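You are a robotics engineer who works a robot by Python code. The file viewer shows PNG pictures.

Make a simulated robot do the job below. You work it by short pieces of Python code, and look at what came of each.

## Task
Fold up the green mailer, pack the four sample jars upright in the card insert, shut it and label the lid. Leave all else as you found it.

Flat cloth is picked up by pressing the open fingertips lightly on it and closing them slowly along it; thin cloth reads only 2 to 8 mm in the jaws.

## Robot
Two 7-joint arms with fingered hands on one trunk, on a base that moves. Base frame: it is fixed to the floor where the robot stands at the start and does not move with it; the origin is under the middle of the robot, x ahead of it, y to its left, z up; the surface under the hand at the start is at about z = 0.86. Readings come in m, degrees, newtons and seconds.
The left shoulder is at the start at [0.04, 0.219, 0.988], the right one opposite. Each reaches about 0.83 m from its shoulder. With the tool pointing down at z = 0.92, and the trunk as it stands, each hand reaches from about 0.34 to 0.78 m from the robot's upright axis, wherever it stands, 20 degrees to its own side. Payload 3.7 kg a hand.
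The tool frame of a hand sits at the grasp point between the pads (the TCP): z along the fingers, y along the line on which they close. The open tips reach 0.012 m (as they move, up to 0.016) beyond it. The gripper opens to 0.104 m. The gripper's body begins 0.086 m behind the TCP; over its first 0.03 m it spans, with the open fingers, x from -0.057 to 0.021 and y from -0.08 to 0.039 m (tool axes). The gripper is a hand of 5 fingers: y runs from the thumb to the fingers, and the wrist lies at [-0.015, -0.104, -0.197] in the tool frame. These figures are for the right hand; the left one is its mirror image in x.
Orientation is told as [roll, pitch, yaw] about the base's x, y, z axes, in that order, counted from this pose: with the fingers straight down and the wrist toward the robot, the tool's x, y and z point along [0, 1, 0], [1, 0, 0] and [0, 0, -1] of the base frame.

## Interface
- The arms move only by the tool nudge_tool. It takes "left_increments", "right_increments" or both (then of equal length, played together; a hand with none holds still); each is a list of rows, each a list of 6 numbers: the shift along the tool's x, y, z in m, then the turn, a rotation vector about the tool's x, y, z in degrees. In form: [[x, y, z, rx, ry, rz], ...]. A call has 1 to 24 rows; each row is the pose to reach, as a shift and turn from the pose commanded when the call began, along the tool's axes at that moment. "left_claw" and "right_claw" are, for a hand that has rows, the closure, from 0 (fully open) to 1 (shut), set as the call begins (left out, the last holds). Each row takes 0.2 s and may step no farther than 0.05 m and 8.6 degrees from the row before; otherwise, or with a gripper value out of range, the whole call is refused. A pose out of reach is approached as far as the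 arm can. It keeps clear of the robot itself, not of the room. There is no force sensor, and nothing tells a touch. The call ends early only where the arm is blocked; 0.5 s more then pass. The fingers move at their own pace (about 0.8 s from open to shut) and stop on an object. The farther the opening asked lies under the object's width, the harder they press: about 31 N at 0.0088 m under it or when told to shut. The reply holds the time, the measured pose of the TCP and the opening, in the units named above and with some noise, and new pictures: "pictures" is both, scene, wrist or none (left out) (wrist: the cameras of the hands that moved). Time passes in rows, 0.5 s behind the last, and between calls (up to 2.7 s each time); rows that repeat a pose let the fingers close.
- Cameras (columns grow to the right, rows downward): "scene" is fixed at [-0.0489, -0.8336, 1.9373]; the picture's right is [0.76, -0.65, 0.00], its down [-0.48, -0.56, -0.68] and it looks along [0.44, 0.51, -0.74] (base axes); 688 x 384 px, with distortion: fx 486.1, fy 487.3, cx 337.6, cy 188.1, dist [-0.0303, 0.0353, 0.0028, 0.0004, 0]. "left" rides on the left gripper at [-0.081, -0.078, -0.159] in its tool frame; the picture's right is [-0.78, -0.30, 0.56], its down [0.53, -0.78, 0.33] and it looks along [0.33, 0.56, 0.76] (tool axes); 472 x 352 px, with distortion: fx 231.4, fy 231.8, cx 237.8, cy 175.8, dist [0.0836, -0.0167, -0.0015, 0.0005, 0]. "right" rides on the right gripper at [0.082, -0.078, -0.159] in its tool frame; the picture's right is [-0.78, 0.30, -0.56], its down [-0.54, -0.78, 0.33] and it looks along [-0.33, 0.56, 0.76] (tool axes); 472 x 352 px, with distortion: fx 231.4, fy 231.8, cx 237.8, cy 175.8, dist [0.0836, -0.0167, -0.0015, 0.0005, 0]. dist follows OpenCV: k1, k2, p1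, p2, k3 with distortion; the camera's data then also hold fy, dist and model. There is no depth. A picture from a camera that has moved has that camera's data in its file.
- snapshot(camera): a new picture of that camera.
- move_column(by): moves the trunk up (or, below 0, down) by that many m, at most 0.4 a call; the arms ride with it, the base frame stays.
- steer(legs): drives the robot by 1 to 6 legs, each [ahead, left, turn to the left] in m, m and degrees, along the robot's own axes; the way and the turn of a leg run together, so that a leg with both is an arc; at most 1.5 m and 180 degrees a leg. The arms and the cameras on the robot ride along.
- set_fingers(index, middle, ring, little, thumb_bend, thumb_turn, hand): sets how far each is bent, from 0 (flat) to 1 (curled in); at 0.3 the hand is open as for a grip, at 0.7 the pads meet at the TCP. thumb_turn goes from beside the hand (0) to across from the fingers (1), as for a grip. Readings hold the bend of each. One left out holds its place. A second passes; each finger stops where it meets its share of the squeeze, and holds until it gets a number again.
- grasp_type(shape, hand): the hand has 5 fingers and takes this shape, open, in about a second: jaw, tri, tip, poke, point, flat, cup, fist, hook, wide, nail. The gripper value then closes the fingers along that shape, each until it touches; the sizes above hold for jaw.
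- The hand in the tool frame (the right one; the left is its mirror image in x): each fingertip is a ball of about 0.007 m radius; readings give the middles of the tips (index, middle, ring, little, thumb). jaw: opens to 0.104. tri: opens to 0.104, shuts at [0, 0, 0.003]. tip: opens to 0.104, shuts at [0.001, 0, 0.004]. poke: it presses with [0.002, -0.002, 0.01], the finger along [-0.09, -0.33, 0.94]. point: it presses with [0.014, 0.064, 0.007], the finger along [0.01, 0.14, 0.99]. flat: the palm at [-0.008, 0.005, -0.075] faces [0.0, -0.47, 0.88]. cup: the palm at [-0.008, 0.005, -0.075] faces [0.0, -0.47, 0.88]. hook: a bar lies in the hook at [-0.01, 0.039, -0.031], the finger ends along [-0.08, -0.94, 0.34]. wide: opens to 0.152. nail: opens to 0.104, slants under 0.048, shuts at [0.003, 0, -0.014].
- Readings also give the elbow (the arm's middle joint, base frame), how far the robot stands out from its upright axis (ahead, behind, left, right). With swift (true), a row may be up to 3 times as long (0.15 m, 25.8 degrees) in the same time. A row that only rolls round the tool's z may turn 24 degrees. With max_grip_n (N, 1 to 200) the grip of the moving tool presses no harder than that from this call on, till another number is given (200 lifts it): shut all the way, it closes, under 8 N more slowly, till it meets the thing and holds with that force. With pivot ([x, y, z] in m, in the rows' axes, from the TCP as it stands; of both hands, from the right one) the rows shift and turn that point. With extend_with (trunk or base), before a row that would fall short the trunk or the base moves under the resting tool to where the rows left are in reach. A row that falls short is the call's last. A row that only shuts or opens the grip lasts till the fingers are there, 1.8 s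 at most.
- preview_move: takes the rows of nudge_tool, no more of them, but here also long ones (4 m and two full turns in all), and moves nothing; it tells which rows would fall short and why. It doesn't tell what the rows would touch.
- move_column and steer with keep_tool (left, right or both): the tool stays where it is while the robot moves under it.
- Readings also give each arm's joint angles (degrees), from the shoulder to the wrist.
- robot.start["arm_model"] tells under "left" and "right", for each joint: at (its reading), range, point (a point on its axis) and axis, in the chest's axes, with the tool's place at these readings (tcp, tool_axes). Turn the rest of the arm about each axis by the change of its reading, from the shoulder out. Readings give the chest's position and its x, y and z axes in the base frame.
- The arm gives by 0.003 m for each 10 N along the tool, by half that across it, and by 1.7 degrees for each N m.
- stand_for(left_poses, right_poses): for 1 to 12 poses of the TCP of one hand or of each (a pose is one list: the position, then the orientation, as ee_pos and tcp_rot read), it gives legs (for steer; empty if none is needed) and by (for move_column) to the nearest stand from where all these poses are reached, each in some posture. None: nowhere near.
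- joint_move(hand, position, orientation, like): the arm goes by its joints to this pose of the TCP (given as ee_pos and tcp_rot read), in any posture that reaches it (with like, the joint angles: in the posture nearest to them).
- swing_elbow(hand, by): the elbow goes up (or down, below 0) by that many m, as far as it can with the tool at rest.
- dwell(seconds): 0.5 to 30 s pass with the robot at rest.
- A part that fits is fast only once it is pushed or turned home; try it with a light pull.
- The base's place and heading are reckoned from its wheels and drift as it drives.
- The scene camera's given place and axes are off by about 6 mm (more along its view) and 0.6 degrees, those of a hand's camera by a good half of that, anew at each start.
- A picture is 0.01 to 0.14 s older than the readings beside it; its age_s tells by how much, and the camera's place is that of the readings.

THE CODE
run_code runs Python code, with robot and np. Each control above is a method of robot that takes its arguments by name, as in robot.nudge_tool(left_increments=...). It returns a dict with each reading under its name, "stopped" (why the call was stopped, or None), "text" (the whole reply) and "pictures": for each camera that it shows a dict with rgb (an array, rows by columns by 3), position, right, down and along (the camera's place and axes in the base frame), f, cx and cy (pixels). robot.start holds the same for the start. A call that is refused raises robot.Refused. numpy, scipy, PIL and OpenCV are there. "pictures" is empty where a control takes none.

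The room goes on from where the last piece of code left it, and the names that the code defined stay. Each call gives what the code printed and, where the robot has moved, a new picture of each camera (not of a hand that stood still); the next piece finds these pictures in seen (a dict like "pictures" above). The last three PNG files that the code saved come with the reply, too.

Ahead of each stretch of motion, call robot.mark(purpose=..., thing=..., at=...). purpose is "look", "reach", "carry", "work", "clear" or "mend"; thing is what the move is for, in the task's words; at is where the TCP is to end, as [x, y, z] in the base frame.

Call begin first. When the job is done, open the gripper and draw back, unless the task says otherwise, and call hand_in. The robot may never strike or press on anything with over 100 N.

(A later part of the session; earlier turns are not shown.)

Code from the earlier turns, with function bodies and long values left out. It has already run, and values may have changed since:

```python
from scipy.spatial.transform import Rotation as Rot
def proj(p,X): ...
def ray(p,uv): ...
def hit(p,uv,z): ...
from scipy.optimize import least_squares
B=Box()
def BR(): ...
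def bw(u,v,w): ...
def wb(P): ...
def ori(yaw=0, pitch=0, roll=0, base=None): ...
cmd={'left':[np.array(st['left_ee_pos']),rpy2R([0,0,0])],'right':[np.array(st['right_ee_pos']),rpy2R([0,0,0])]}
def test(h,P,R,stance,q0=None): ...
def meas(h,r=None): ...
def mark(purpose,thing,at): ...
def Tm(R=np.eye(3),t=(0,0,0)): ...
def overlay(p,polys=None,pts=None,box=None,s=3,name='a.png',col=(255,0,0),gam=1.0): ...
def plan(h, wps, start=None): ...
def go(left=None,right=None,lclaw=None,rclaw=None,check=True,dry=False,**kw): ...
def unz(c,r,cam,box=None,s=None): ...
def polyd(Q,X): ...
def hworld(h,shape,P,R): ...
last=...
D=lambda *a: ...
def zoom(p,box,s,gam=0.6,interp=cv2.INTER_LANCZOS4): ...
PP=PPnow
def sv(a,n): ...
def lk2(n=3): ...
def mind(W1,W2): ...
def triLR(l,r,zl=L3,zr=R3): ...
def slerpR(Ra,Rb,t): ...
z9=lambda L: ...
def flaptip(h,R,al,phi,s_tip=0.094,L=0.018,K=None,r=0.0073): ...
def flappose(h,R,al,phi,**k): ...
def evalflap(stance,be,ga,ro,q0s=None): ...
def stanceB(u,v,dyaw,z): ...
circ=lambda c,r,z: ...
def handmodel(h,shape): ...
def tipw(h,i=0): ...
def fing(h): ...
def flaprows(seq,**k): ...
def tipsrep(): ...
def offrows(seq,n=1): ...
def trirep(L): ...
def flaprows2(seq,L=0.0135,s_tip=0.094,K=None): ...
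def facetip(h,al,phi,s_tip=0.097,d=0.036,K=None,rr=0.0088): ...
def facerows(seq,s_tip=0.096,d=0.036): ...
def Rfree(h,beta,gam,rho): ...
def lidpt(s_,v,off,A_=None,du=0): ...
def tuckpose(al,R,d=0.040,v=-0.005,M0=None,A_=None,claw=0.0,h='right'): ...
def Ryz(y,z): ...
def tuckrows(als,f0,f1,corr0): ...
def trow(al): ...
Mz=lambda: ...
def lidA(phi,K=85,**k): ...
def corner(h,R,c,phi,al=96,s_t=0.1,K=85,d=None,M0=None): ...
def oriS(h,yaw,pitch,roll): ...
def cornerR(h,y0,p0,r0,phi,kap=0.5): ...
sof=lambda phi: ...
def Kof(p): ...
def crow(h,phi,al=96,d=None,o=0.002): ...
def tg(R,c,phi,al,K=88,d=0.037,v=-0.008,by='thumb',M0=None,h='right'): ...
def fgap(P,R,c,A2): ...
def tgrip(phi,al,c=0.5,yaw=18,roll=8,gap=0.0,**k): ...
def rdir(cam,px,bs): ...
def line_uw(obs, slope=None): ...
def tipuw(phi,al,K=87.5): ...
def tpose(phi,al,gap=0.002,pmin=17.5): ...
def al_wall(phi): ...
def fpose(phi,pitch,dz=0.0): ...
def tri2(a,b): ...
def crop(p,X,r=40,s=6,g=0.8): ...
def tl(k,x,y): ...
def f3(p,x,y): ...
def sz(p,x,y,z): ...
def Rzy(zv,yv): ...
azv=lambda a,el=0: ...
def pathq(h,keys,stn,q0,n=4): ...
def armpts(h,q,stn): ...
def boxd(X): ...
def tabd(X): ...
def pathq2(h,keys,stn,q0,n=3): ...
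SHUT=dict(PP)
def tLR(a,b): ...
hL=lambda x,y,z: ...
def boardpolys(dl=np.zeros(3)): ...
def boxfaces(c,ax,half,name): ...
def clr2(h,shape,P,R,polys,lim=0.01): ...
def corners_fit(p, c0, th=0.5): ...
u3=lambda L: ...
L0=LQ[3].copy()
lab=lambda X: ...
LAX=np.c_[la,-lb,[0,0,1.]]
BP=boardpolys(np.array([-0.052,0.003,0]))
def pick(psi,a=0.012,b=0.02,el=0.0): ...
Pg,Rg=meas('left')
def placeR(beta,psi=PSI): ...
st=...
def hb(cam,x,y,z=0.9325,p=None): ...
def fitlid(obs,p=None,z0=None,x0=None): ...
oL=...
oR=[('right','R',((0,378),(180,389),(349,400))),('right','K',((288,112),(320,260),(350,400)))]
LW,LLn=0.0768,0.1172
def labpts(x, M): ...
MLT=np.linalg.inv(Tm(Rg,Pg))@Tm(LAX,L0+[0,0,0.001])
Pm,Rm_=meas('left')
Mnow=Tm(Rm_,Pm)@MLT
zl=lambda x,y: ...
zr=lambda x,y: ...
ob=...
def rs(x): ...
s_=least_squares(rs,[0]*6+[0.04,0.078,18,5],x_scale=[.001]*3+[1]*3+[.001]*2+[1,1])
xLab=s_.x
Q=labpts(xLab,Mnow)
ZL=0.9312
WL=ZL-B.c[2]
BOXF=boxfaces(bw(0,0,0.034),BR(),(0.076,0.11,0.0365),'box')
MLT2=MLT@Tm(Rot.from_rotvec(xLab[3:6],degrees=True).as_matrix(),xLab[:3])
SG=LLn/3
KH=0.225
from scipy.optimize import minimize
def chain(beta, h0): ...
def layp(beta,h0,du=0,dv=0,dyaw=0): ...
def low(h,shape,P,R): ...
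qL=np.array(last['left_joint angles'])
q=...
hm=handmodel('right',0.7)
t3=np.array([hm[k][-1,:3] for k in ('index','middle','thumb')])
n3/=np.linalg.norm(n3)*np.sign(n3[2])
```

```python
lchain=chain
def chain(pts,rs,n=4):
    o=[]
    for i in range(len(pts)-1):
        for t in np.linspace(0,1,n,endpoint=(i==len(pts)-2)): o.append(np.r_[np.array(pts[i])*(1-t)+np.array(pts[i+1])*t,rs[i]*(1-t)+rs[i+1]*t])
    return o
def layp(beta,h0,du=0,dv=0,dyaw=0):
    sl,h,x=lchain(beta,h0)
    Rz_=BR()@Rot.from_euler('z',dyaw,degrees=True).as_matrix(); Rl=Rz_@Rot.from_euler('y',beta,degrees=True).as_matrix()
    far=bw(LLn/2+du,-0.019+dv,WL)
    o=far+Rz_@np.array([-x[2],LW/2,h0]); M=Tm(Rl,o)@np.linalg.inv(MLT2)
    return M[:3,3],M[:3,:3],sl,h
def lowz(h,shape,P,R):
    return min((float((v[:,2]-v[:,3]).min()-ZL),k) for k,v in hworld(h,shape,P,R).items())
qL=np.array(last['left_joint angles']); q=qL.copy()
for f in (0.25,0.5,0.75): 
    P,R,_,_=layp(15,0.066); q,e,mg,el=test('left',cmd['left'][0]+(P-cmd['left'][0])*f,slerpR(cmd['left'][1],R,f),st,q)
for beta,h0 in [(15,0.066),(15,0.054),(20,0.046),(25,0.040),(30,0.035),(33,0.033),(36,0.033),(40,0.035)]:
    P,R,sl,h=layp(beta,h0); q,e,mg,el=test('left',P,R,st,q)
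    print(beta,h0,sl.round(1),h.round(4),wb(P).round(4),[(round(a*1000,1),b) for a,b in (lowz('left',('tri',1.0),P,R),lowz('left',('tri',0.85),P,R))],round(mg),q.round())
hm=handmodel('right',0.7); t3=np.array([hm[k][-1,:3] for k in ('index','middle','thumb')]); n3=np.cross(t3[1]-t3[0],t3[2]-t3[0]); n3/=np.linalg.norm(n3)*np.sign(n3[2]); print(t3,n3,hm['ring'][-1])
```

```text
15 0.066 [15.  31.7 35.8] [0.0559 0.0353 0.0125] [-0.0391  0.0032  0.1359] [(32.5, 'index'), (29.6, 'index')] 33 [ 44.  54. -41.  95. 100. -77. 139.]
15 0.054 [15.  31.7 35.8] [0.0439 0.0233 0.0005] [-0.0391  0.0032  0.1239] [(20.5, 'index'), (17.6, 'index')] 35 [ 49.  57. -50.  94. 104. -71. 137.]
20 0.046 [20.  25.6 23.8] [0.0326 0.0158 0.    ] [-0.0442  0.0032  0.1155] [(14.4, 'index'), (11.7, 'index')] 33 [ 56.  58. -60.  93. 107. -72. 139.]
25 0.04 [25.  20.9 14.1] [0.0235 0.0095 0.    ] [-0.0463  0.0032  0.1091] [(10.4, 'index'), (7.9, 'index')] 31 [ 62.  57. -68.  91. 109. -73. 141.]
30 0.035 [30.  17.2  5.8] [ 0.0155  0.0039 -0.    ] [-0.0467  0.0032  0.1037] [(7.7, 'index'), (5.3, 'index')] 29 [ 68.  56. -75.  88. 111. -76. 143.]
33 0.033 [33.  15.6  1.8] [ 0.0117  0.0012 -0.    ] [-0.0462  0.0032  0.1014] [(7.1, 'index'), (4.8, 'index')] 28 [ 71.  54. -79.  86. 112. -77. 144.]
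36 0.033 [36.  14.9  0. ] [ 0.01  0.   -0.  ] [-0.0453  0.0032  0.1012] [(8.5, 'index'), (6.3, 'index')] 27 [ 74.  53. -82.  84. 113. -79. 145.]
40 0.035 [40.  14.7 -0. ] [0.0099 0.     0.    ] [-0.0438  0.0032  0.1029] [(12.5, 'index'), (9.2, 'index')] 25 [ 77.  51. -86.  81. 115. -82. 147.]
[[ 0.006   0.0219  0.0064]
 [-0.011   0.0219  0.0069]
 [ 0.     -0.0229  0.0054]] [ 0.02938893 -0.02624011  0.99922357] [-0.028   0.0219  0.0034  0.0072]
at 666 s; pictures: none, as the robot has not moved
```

```python
def pressp(u,dz,v=-0.019,yaw=85,c=0.7):
    hm=handmodel('right',c); t3=np.array([hm[k][-1,:3] for k in ('index','middle','thumb')]); n3=np.cross(t3[1]-t3[0],t3[2]-t3[0]); n3/=np.linalg.norm(n3)*np.sign(n3[2])
    ax=np.cross([0,0,1.],n3); Rc=Rot.from_rotvec(ax/np.linalg.norm(ax)*np.arcsin(np.linalg.norm(ax))).as_matrix()
    R=ori(yaw,0,0)@Rc.T; mid=(t3[2]+(t3[0]+t3[1])/2)/2
    return bw(u,v,WL+0.0072+dz)-R@mid,R
def labworld(P,R,sl=None):
    M=Tm(R,P)@MLT2; x=np.r_[[0]*6,SG,2*SG,17,4.5] if sl is None else np.r_[[0]*6,SG,2*SG,sl[1]-sl[0],sl[2]-sl[1]]
    Q=labpts(x,M); return {'s%d'%i:np.array([Q[(i,0)],Q[(i+1,0)],Q[(i+1,1)],Q[(i,1)]]) for i in range(3)}
Ph,Rh,sl,_=layp(15,0.068); Prh,Rrh=pressp(0.035,0.045,v=-0.115,yaw=78)
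wl=[(Ph,Rh,10)]; wr=[(Prh,Rrh,10)]
q=qL.copy(); q2=np.array(last['right_joint angles'])
for (P,R),(P2,R2) in zip(plan('left',wl),plan('right',wr)):
    q,e,mg,el=test('left',P,R,st,q); q2,e2,mg2,el2=test('right',P2,R2,st,q2); LWd=labworld(P,R)
    Y=armpts('right',q2,st)
    print(round(mg),round(mg2),round(1000*(min(v[:,2].min() for v in LWd.values())-ZL)),round(lowz('left',('tri',1.0),P,R)[0]*1000),clr2('right',0.7,P2,R2,{**LWd,**BP,**BOXF},0.04)[:1],round(mind(hworld('left',('tri',1.0),P,R),hworld('right',0.7,P2,R2)),3),round(min(polyd(BP['board'],Y)),3))
print(q2.round())
for u in (0.039,0,-0.039):
    P2,R2=pressp(u,0); q2,e2,mg2,el2=test('right',P2,R2,st,q2); print(u,round(mg2),round(e2,4),q2.round(),[wb(w[-1,:3]).round(4).tolist() for k,w in hworld('right',0.7,P2,R2).items() if k in('thumb','index','middle','ring')])
P,R,sl,_=layp(34,0.033); P2,R2=pressp(0.039,0); print(mind(hworld('left',('tri',1.0),P,R),hworld('right',0.7,P2,R2)))
go(left=wl,right=wr,dry=True);
```

```text
17 20 76 61 [] 0.243 0.33
19 22 69 60 [] 0.227 0.32
17 24 61 57 [] 0.211 0.309
18 26 54 55 [] 0.197 0.297
20 29 47 51 [] 0.176 0.287
19 32 40 48 [] 0.155 0.276
20 35 33 45 [] 0.136 0.265
23 39 26 41 [] 0.118 0.255
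29 43 20 38 [] 0.102 0.246
34 43 14 34 [(30, 'index11', 's1')] 0.087 0.238
[ 74.  20. -79.  97.  57. -64.  29.]
0.039 25 0.0 [ 71.   2. -78.  67.  61. -55.   9.] [[0.0358, -0.0412, 0.0773], [0.0337, 0.004, 0.0773], [0.0507, 0.0025, 0.0773], [0.0675, 0.0009, 0.0813]]
0 25 0.0 [ 70.   2. -79.  74.  56. -58.  17.] [[-0.0032, -0.0412, 0.0773], [-0.0053, 0.004, 0.0773], [0.0117, 0.0025, 0.0773], [0.0285, 0.0009, 0.0813]]
-0.039 23 0.0 [ 69.   0. -80.  79.  52. -60.  24.] [[-0.0422, -0.0412, 0.0773], [-0.0443, 0.004, 0.0773], [-0.0273, 0.0025, 0.0773], [-0.0105, 0.0009, 0.0813]]
0.05798572984539865
10 rows every row is in reach
left fingertips at the last pose, as now bent (base frame): [[0.566, 0.099, 0.992], [0.551, 0.093, 0.996], [0.519, 0.153, 1.023], [0.507, 0.153, 1.028], [0.56, 0.095, 1.004]]
right fingertips at the last pose, as now bent (base frame): [[0.578, -0.012, 0.986], [0.59, -0.023, 0.987], [0.602, -0.035, 0.991], [0.614, -0.043, 1.004], [0.536, -0.065, 0.986]]
at 666 s; pictures: scene
```

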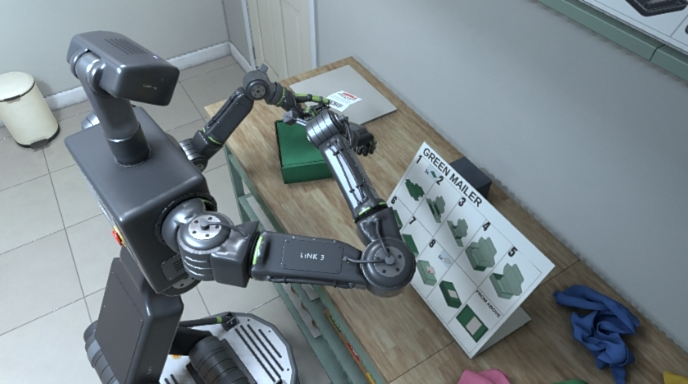

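```python
mark('carry','label',Ph)
go(left=[(Ph,Rh,11)],right=[(Prh,Rrh,11)],rclaw=0.7)
print(last['left_fingertips'])
lk2(3)
Pm,Rm_=meas('left'); LWd=labworld(Pm,Rm_)
lidq=np.array([bw(a*0.0702,b*0.098,WL-0.0015) for a,b in((-1,-1),(1,-1),(1,1),(-1,1))]); tgt=np.array([bw(a*LLn/2,-0.019+b*LW/2,WL) for a,b in((-1,-1),(1,-1),(1,1),(-1,1))])
overlay(PP['left'],{**LWd,'lid':lidq,'t':tgt},s=3,name='a.png'); overlay(PP['right'],{**LWd,'lid':lidq,'t':tgt},s=3,name='b.png')
```

```text
left tcp [0.5588 0.0985 1.0005] box [-0.0371  0.004   0.1394] err mm [2.  0.8 1.5] deg [ 0.  -0.2 -0.2] gap 0.0 bend [0.7, 0.71, 1.0, 1.0, 0.7, 1.0] q [  31   34   -8   96   79 -102  140]
right tcp [ 0.5605 -0.0417  0.9901] box [ 0.0363 -0.1154  0.129 ] err mm [ 2.7 -1.1  0.7] deg [ 0.1  0.3 -0.3] gap 0.0285 bend [0.58, 0.58, 0.58, 0.58, 0.59, 1.0] q [ 76  21 -80  98  57 -63  30]
[[-0.0088, 0.0057, 0.004], [0.0078, 0.0049, 0.004], [0.025, -0.0048, -0.066], [0.0364, -0.0068, -0.0704], [0.0007, -0.0047, 0.0032]]
at 669 s; pictures: scene, right, left, c.png, a.png, b.png
```

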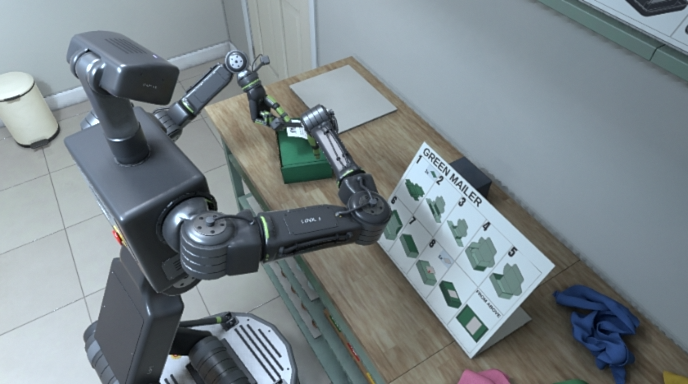

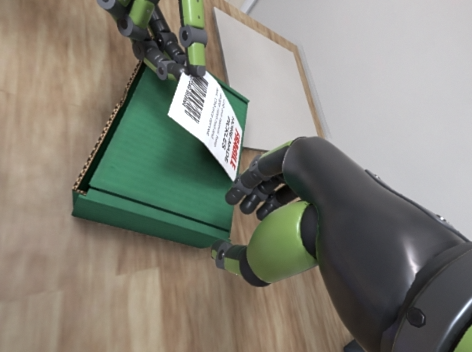

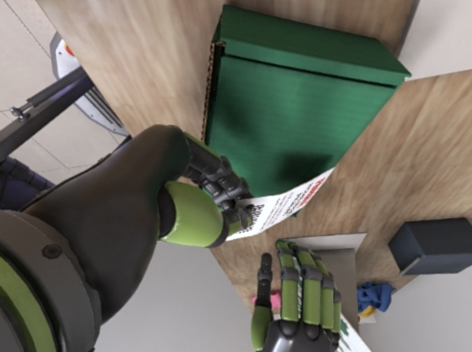

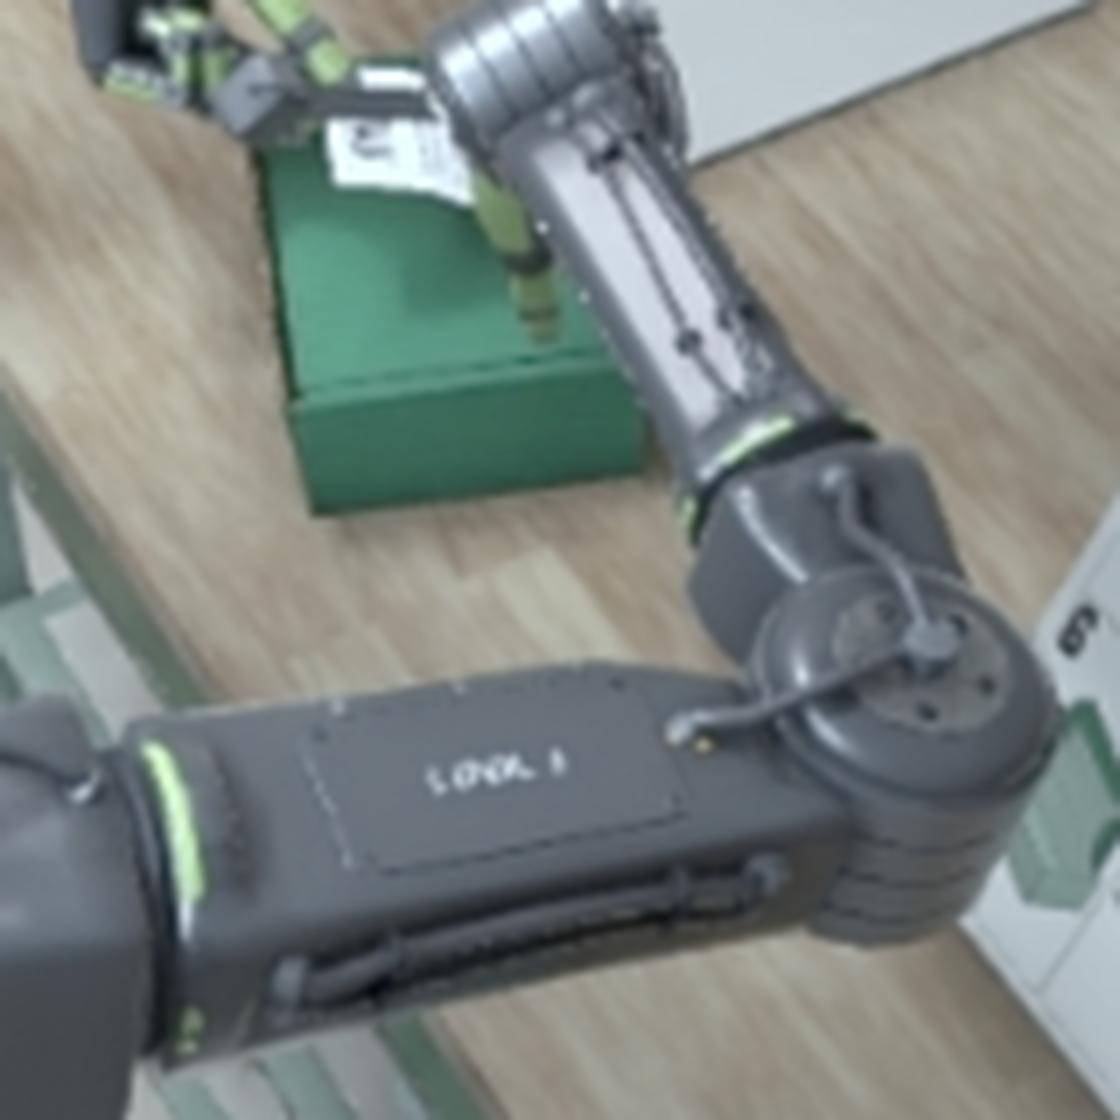

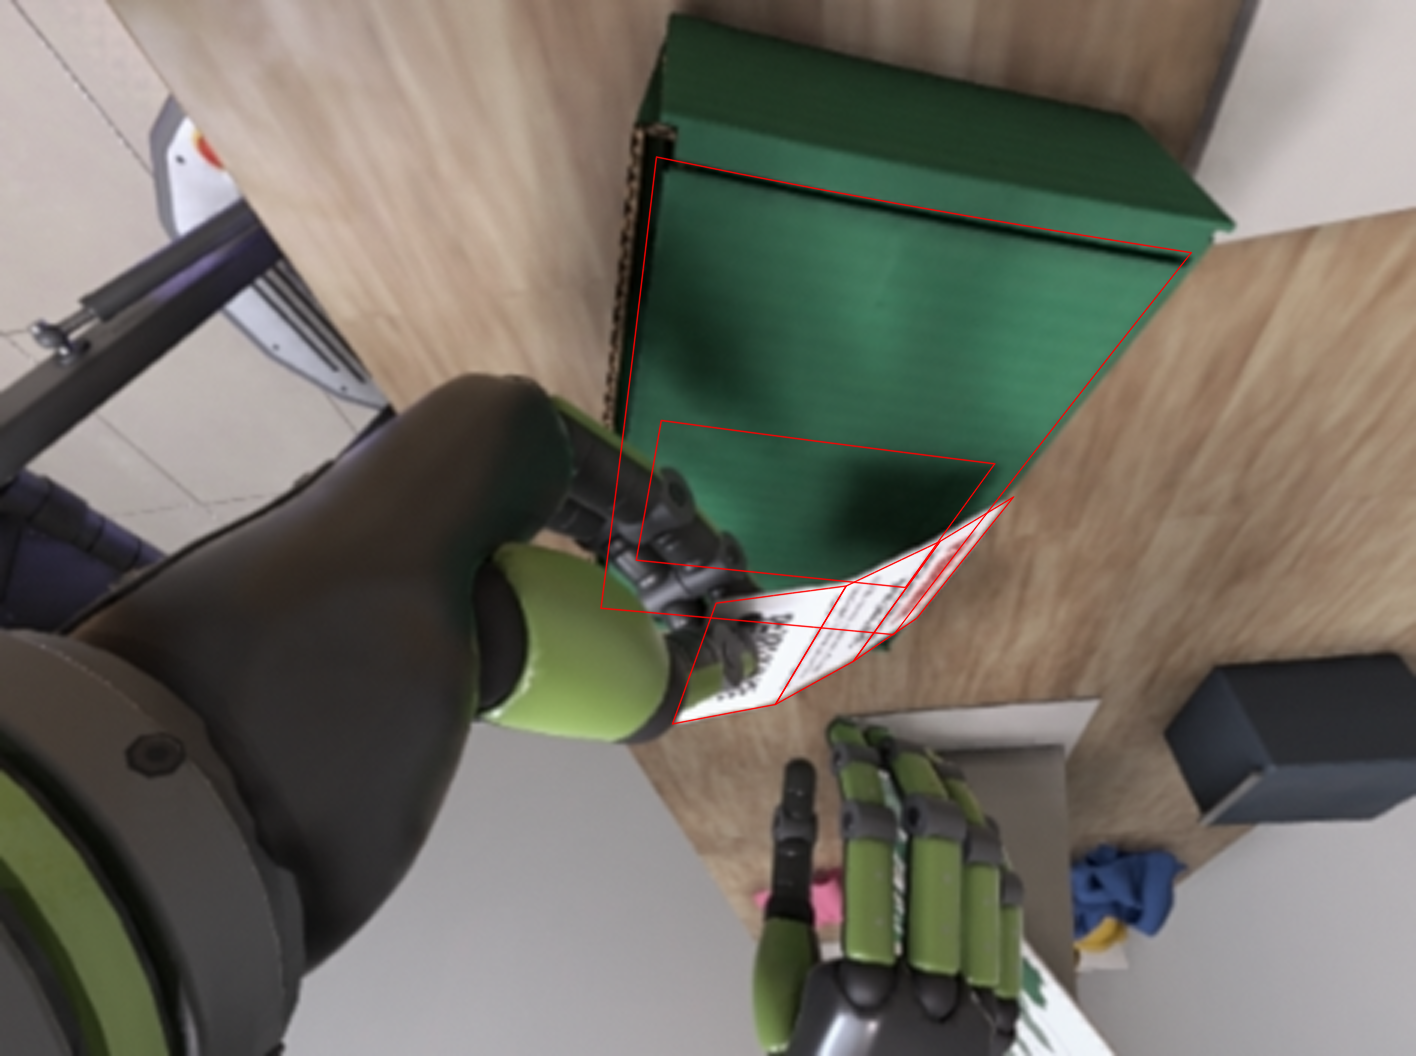

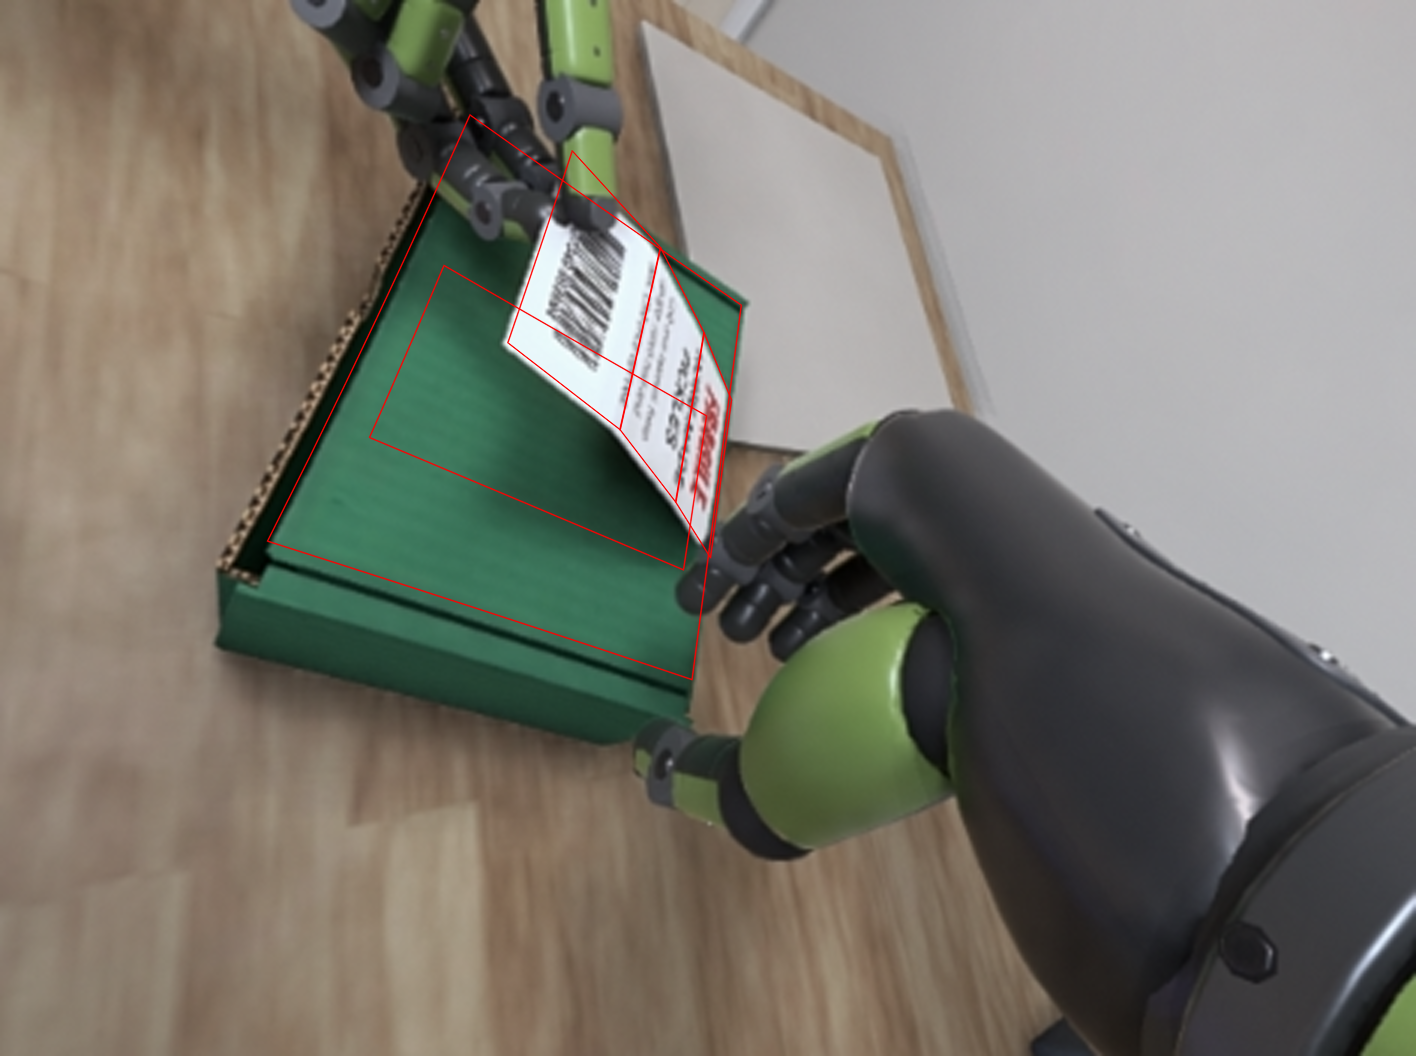

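```python
V8=dict(PP)
sv(zoom(PP['left'],(190,0,425,235),5.5,0.6),'a.png'); sv(zoom(PP['right'],(60,40,280,260),6,0.6),'b.png')
```

```text
at 669 s; pictures: a.png, b.png
```

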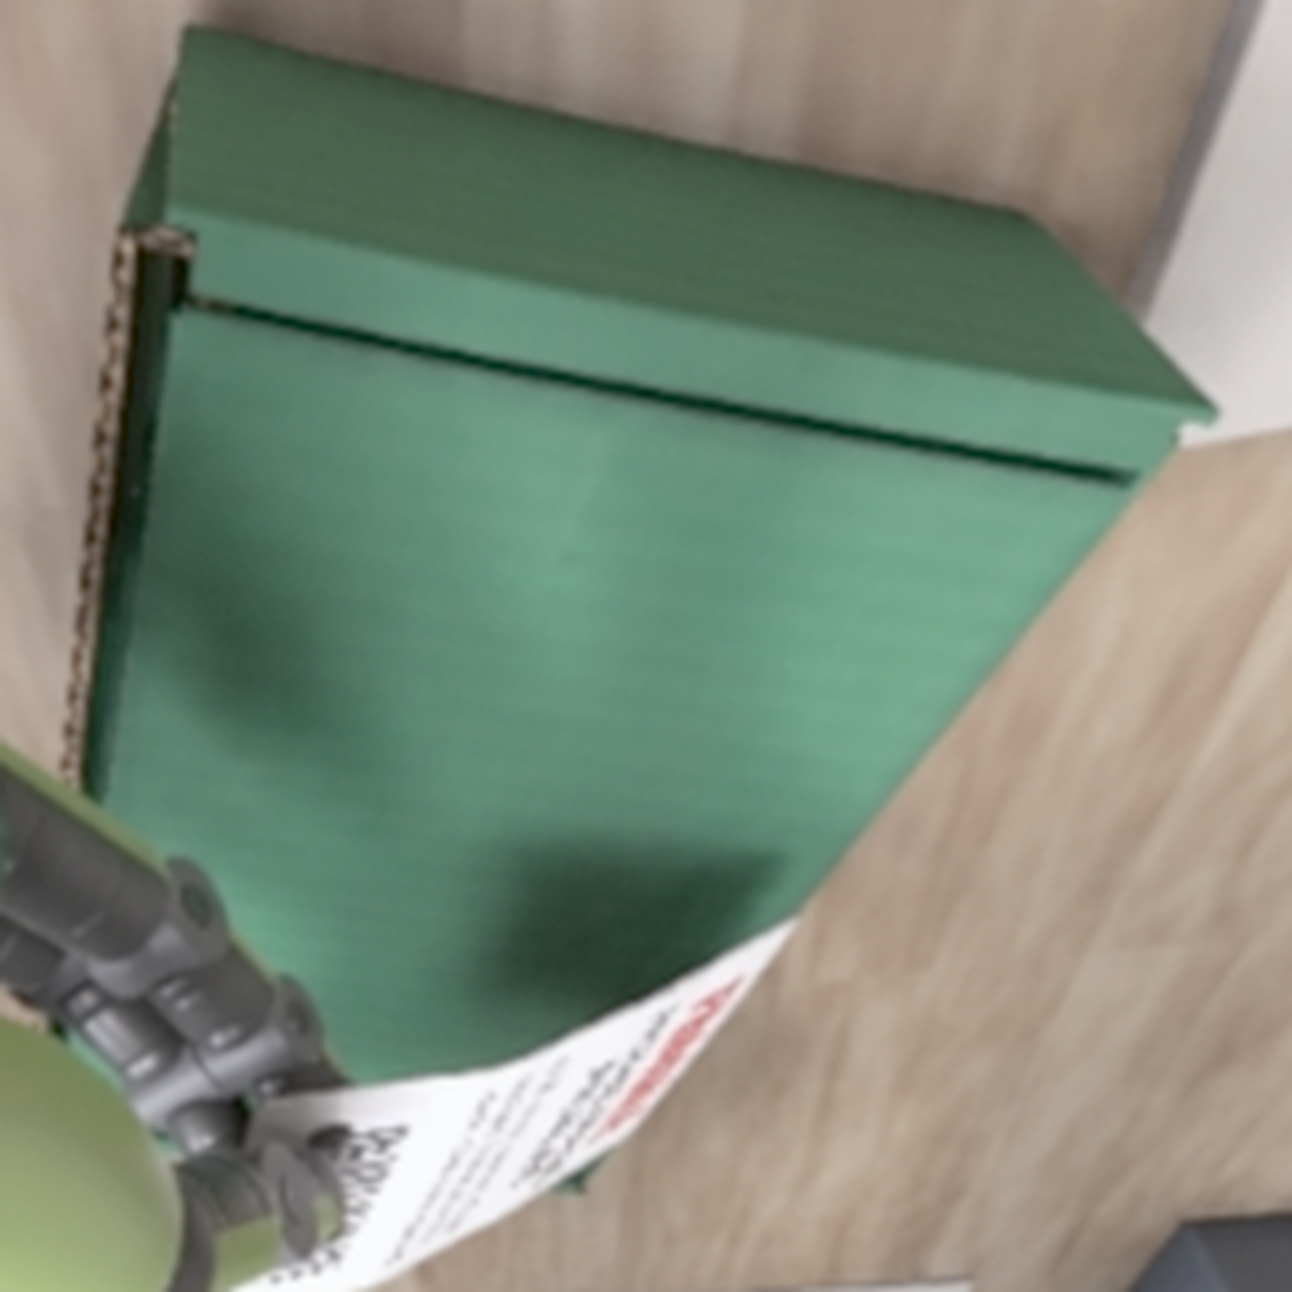

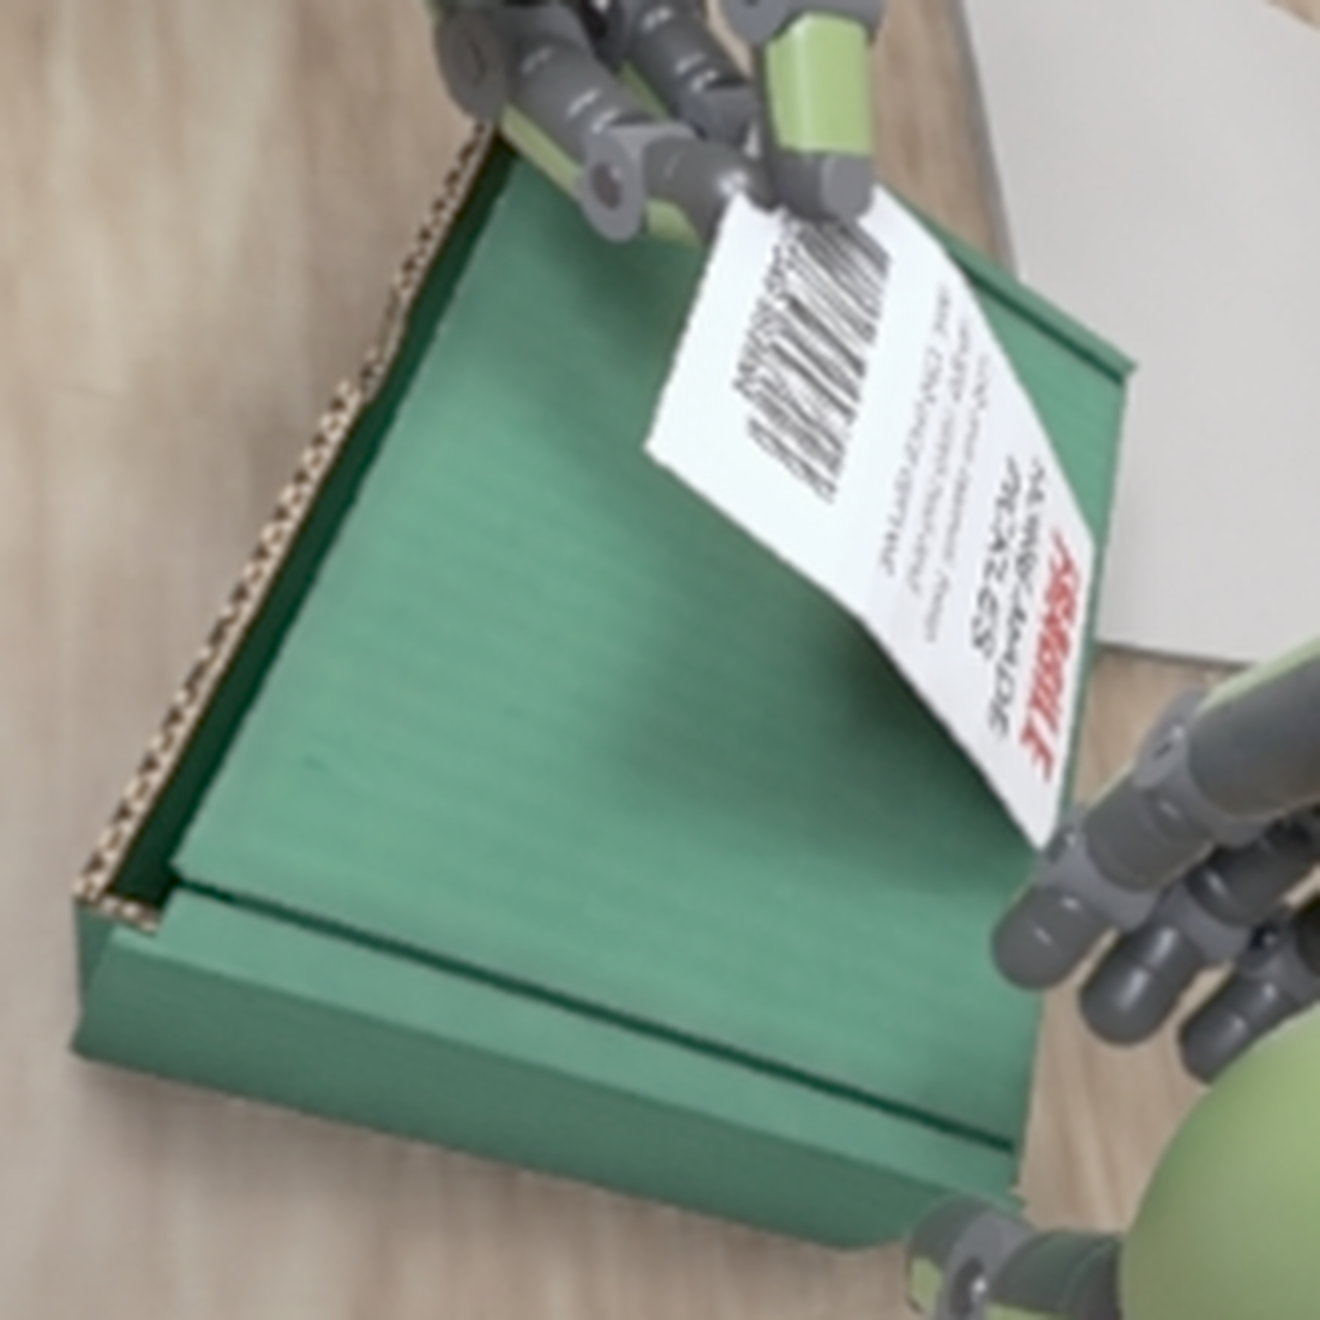

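```python
a3=lambda x,y:tuple((unz(x,y,'left',(190,0),5.5)+0.5)*3-0.5); b3=lambda x,y:tuple((unz(x,y,'right',(60,40),6)+0.5)*3-0.5)
oL=[('left','L',[a3(200,312),a3(600,391),a3(1125,487)]),('left','K',[a3(1135,490),a3(1000,660),a3(830,875)]),('left','F',[a3(172,320),a3(140,560),a3(105,795)])]
oR=[('right','R',[b3(185,878),b3(600,1010),b3(1010,1140)]),('right','K',[b3(1124,400),b3(1100,620),b3(1030,1080)]),('right','F',[b3(176,858),b3(340,520),b3(510,165)])]
xb=fitlid(oL+oR); print(wb(np.array([xb[0],xb[1],xb[3]])).round(4),xb[2]-B.yaw)
for n,pl,pr in (('hl',a3(803,918),b3(1090,535)),('hr',a3(632,1135),b3(1042,852)),('br',(676,722),b3(645,447))):
    r_=triLR(pl,pr); print(n,wb(r_[0]).round(4),r_[1])
print(wb(LWd['s2'][1]).round(4),wb(LWd['s2'][2]).round(4),wb(LWd['s0'][3]).round(4))
for n,pl,pr in (('lid back-left',a3(1130,487),b3(1122,385)),):
    r_=triLR(pl,pr); print(n,wb(r_[0]).round(4),r_[1])
```

```text
[  0.5883   0.072  -31.423    0.9288] [-0.8 -0.9 -0.3  0.5  0.8  1.1 -0.4 -0.2 -0.4  1.   1.   0.1 -0.2  0.9 -0.1  0.1 -0.6 -0.6]
[ 0.0017 -0.0036  0.0677] -0.5230296712657712
hl [0.0555 0.0216 0.0892] [1.0, 1.0]
hr [ 0.0562 -0.0542  0.0875] [1.6, 1.6]
br [-0.042  -0.0567  0.1387] [1.1, 1.1]
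[0.0604 0.0199 0.0858] [ 0.0602 -0.0569  0.0858] [-0.0423 -0.0566  0.1395]
lid back-left [0.0717 0.0943 0.0679] [0.4, 0.4]
at 669 s; pictures: none, as the robot has not moved
```

```python
B.c=np.array([xb[0],xb[1],B.c[2]]); B.yaw=xb[2]; ZL=0.9305; WL=ZL-B.c[2]
CO=D(-0.0012,-0.0005,-0.001)
wl=[]
for beta,h0 in [(15,0.061),(15.5,0.054),(18,0.049),(21,0.0445),(24.5,0.0405),(28,0.037),(31,0.0345),(34,0.033)]:
    P,R,sl,h=layp(beta,h0,du=0.0016); wl.append((P+CO,R,1))
P2,R2=pressp(0.039,0.018); Pv,Rv=pressp(0.04,0.04,v=-0.075,yaw=81)
wr=[(Pv,Rv,4),(P2,R2,4)]
for (P,R),(Pb_,Rb_),(beta,h0) in zip(plan('left',wl),plan('right',wr),[(15,0.061),(15.5,0.054),(18,0.049),(21,0.0445),(24.5,0.0405),(28,0.037),(31,0.0345),(34,0.033)]):
    print(clr2('right',0.7,Pb_,Rb_,labworld(P,R,lchain(beta,h0)[0]),0.05)[:1],round(lowz('left',('tri',1.0),P,R)[0]*1000))
mark('carry','label (lay it on the lid)',wl[-1][0])
go(left=wl,right=wr)
lk2(3)
tgt=np.array([bw(a*0.057,-0.019+b*0.038,WL) for a,b in((-1,-1),(1,-1),(1,1),(-1,1))])
overlay(PP['left'],{'t':tgt},s=3,name='a.png'); overlay(PP['right'],{'t':tgt},s=3,name='b.png')
```

```text
[(23, 'index11', 's1')] 26
[(23, 'index11', 's1')] 20
[(25, 'index11', 's1')] 16
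[(29, 'index11', 's1')] 12
[(28, 'index11', 's1')] 10
[(26, 'index11', 's2')] 8
[(22, 'index11', 's2')] 7
[(19, 'index11', 's2')] 7
left tcp [0.5529 0.0993 0.9617] box [-0.0444  0.0048  0.1006] err mm [1.1 2.1 1. ] deg [ 0.1  0.1 -0.2] gap 0.0 bend [0.7, 0.71, 1.0, 1.0, 0.7, 1.0] q [  42   38  -28   87   84 -105  149]
right tcp [0.6114 0.037  0.9616] box [ 0.038  -0.0178  0.1005] err mm [ 0.4  0.7 -0.1] deg [ 0.1 -0.  -0.1] gap 0.0285 bend [0.58, 0.58, 0.58, 0.58, 0.59, 1.0] q [ 75   4 -80  71  63 -55  13]
at 671 s; pictures: scene, right, left, c.png, a.png, b.png
```

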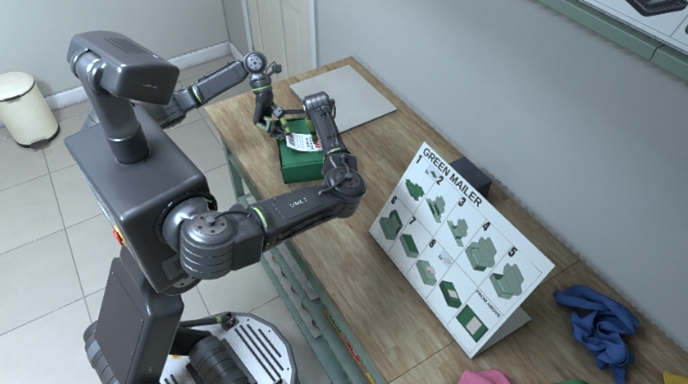

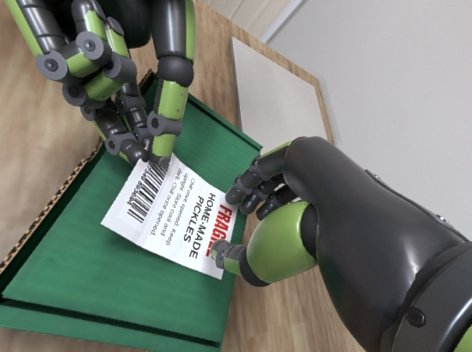

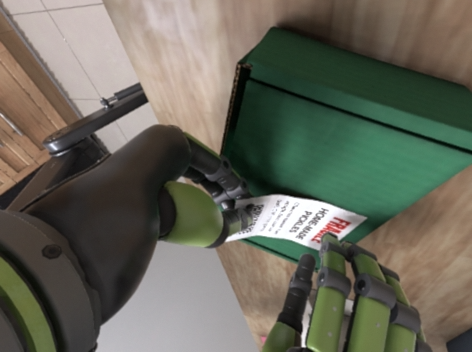

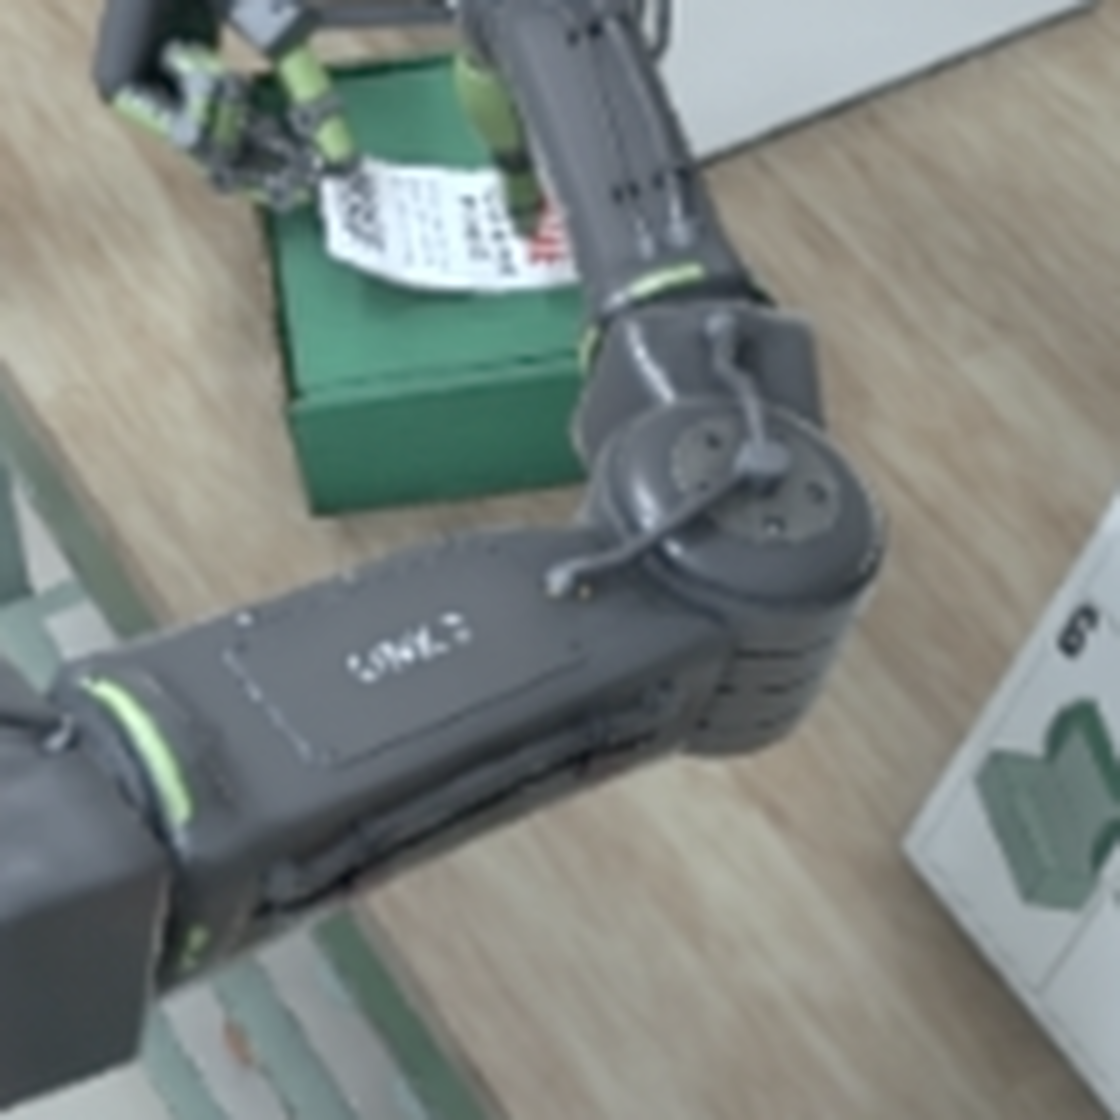

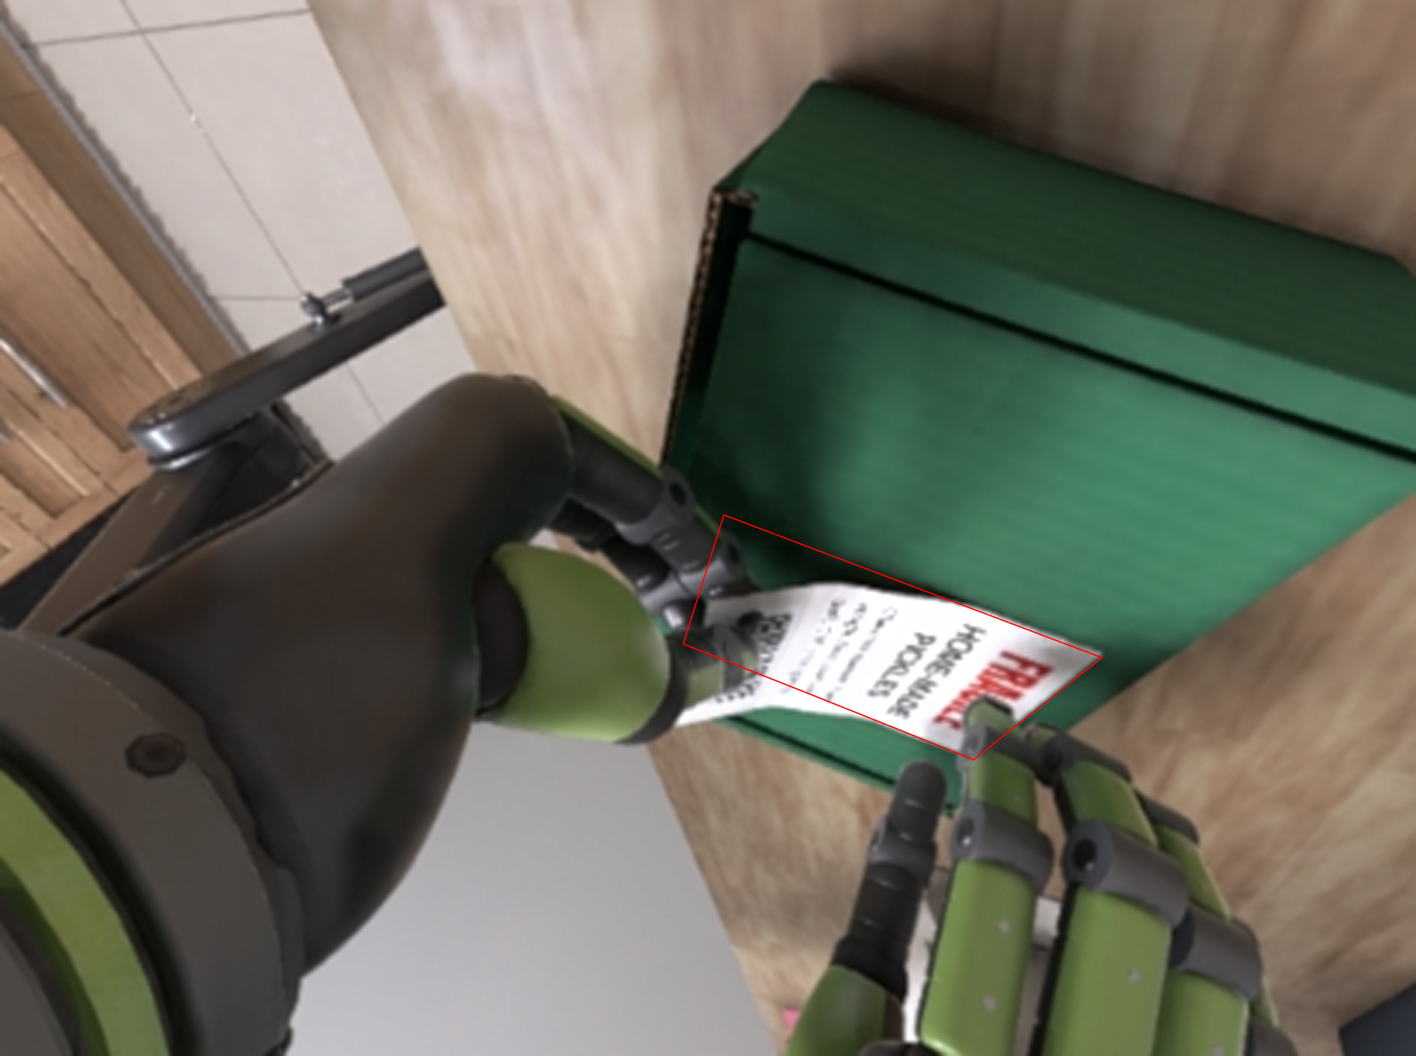

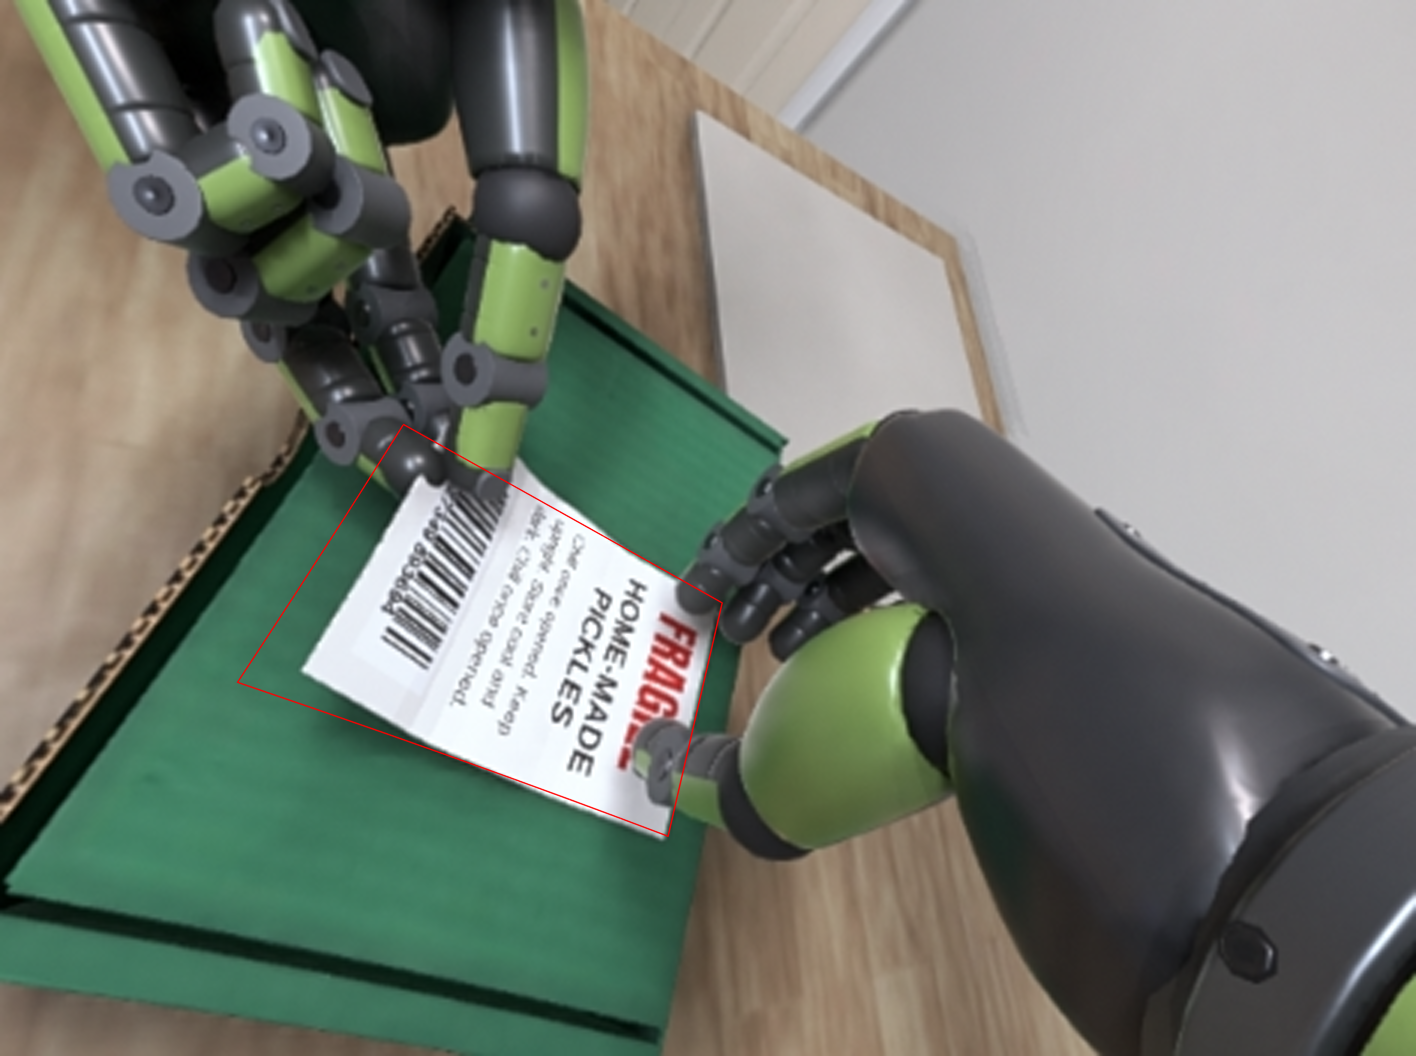

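```python
P2,R2=pressp(0.038,-0.0035)
mark('work','label (press it on)',P2)
go(right=[(pressp(0.038,0.004)[0],R2,2),(P2,R2,3)])
print([ (wb(tipw('right',i))-[0,0,WL+0.0072]).round(4) for i in (0,1,2,4)])
lk2(3)
```

```text
right tcp [0.6104 0.0389 0.9443] box [ 0.0362 -0.0167  0.0832] err mm [-0.4  1.8  4.1] deg [ 0.1  0.1 -0.1] gap 0.0305 bend [0.58, 0.58, 0.58, 0.58, 0.58, 1.0] q [ 73   4 -81  70  62 -54  12]
[array([0.0322, 0.0068, 0.0034]), array([0.0491, 0.0044, 0.0038]), array([0.0664, 0.0035, 0.0083]), array([ 0.0346, -0.0396,  0.0024])]
at 673 s; pictures: scene, right, a.png, b.png, c.png
```

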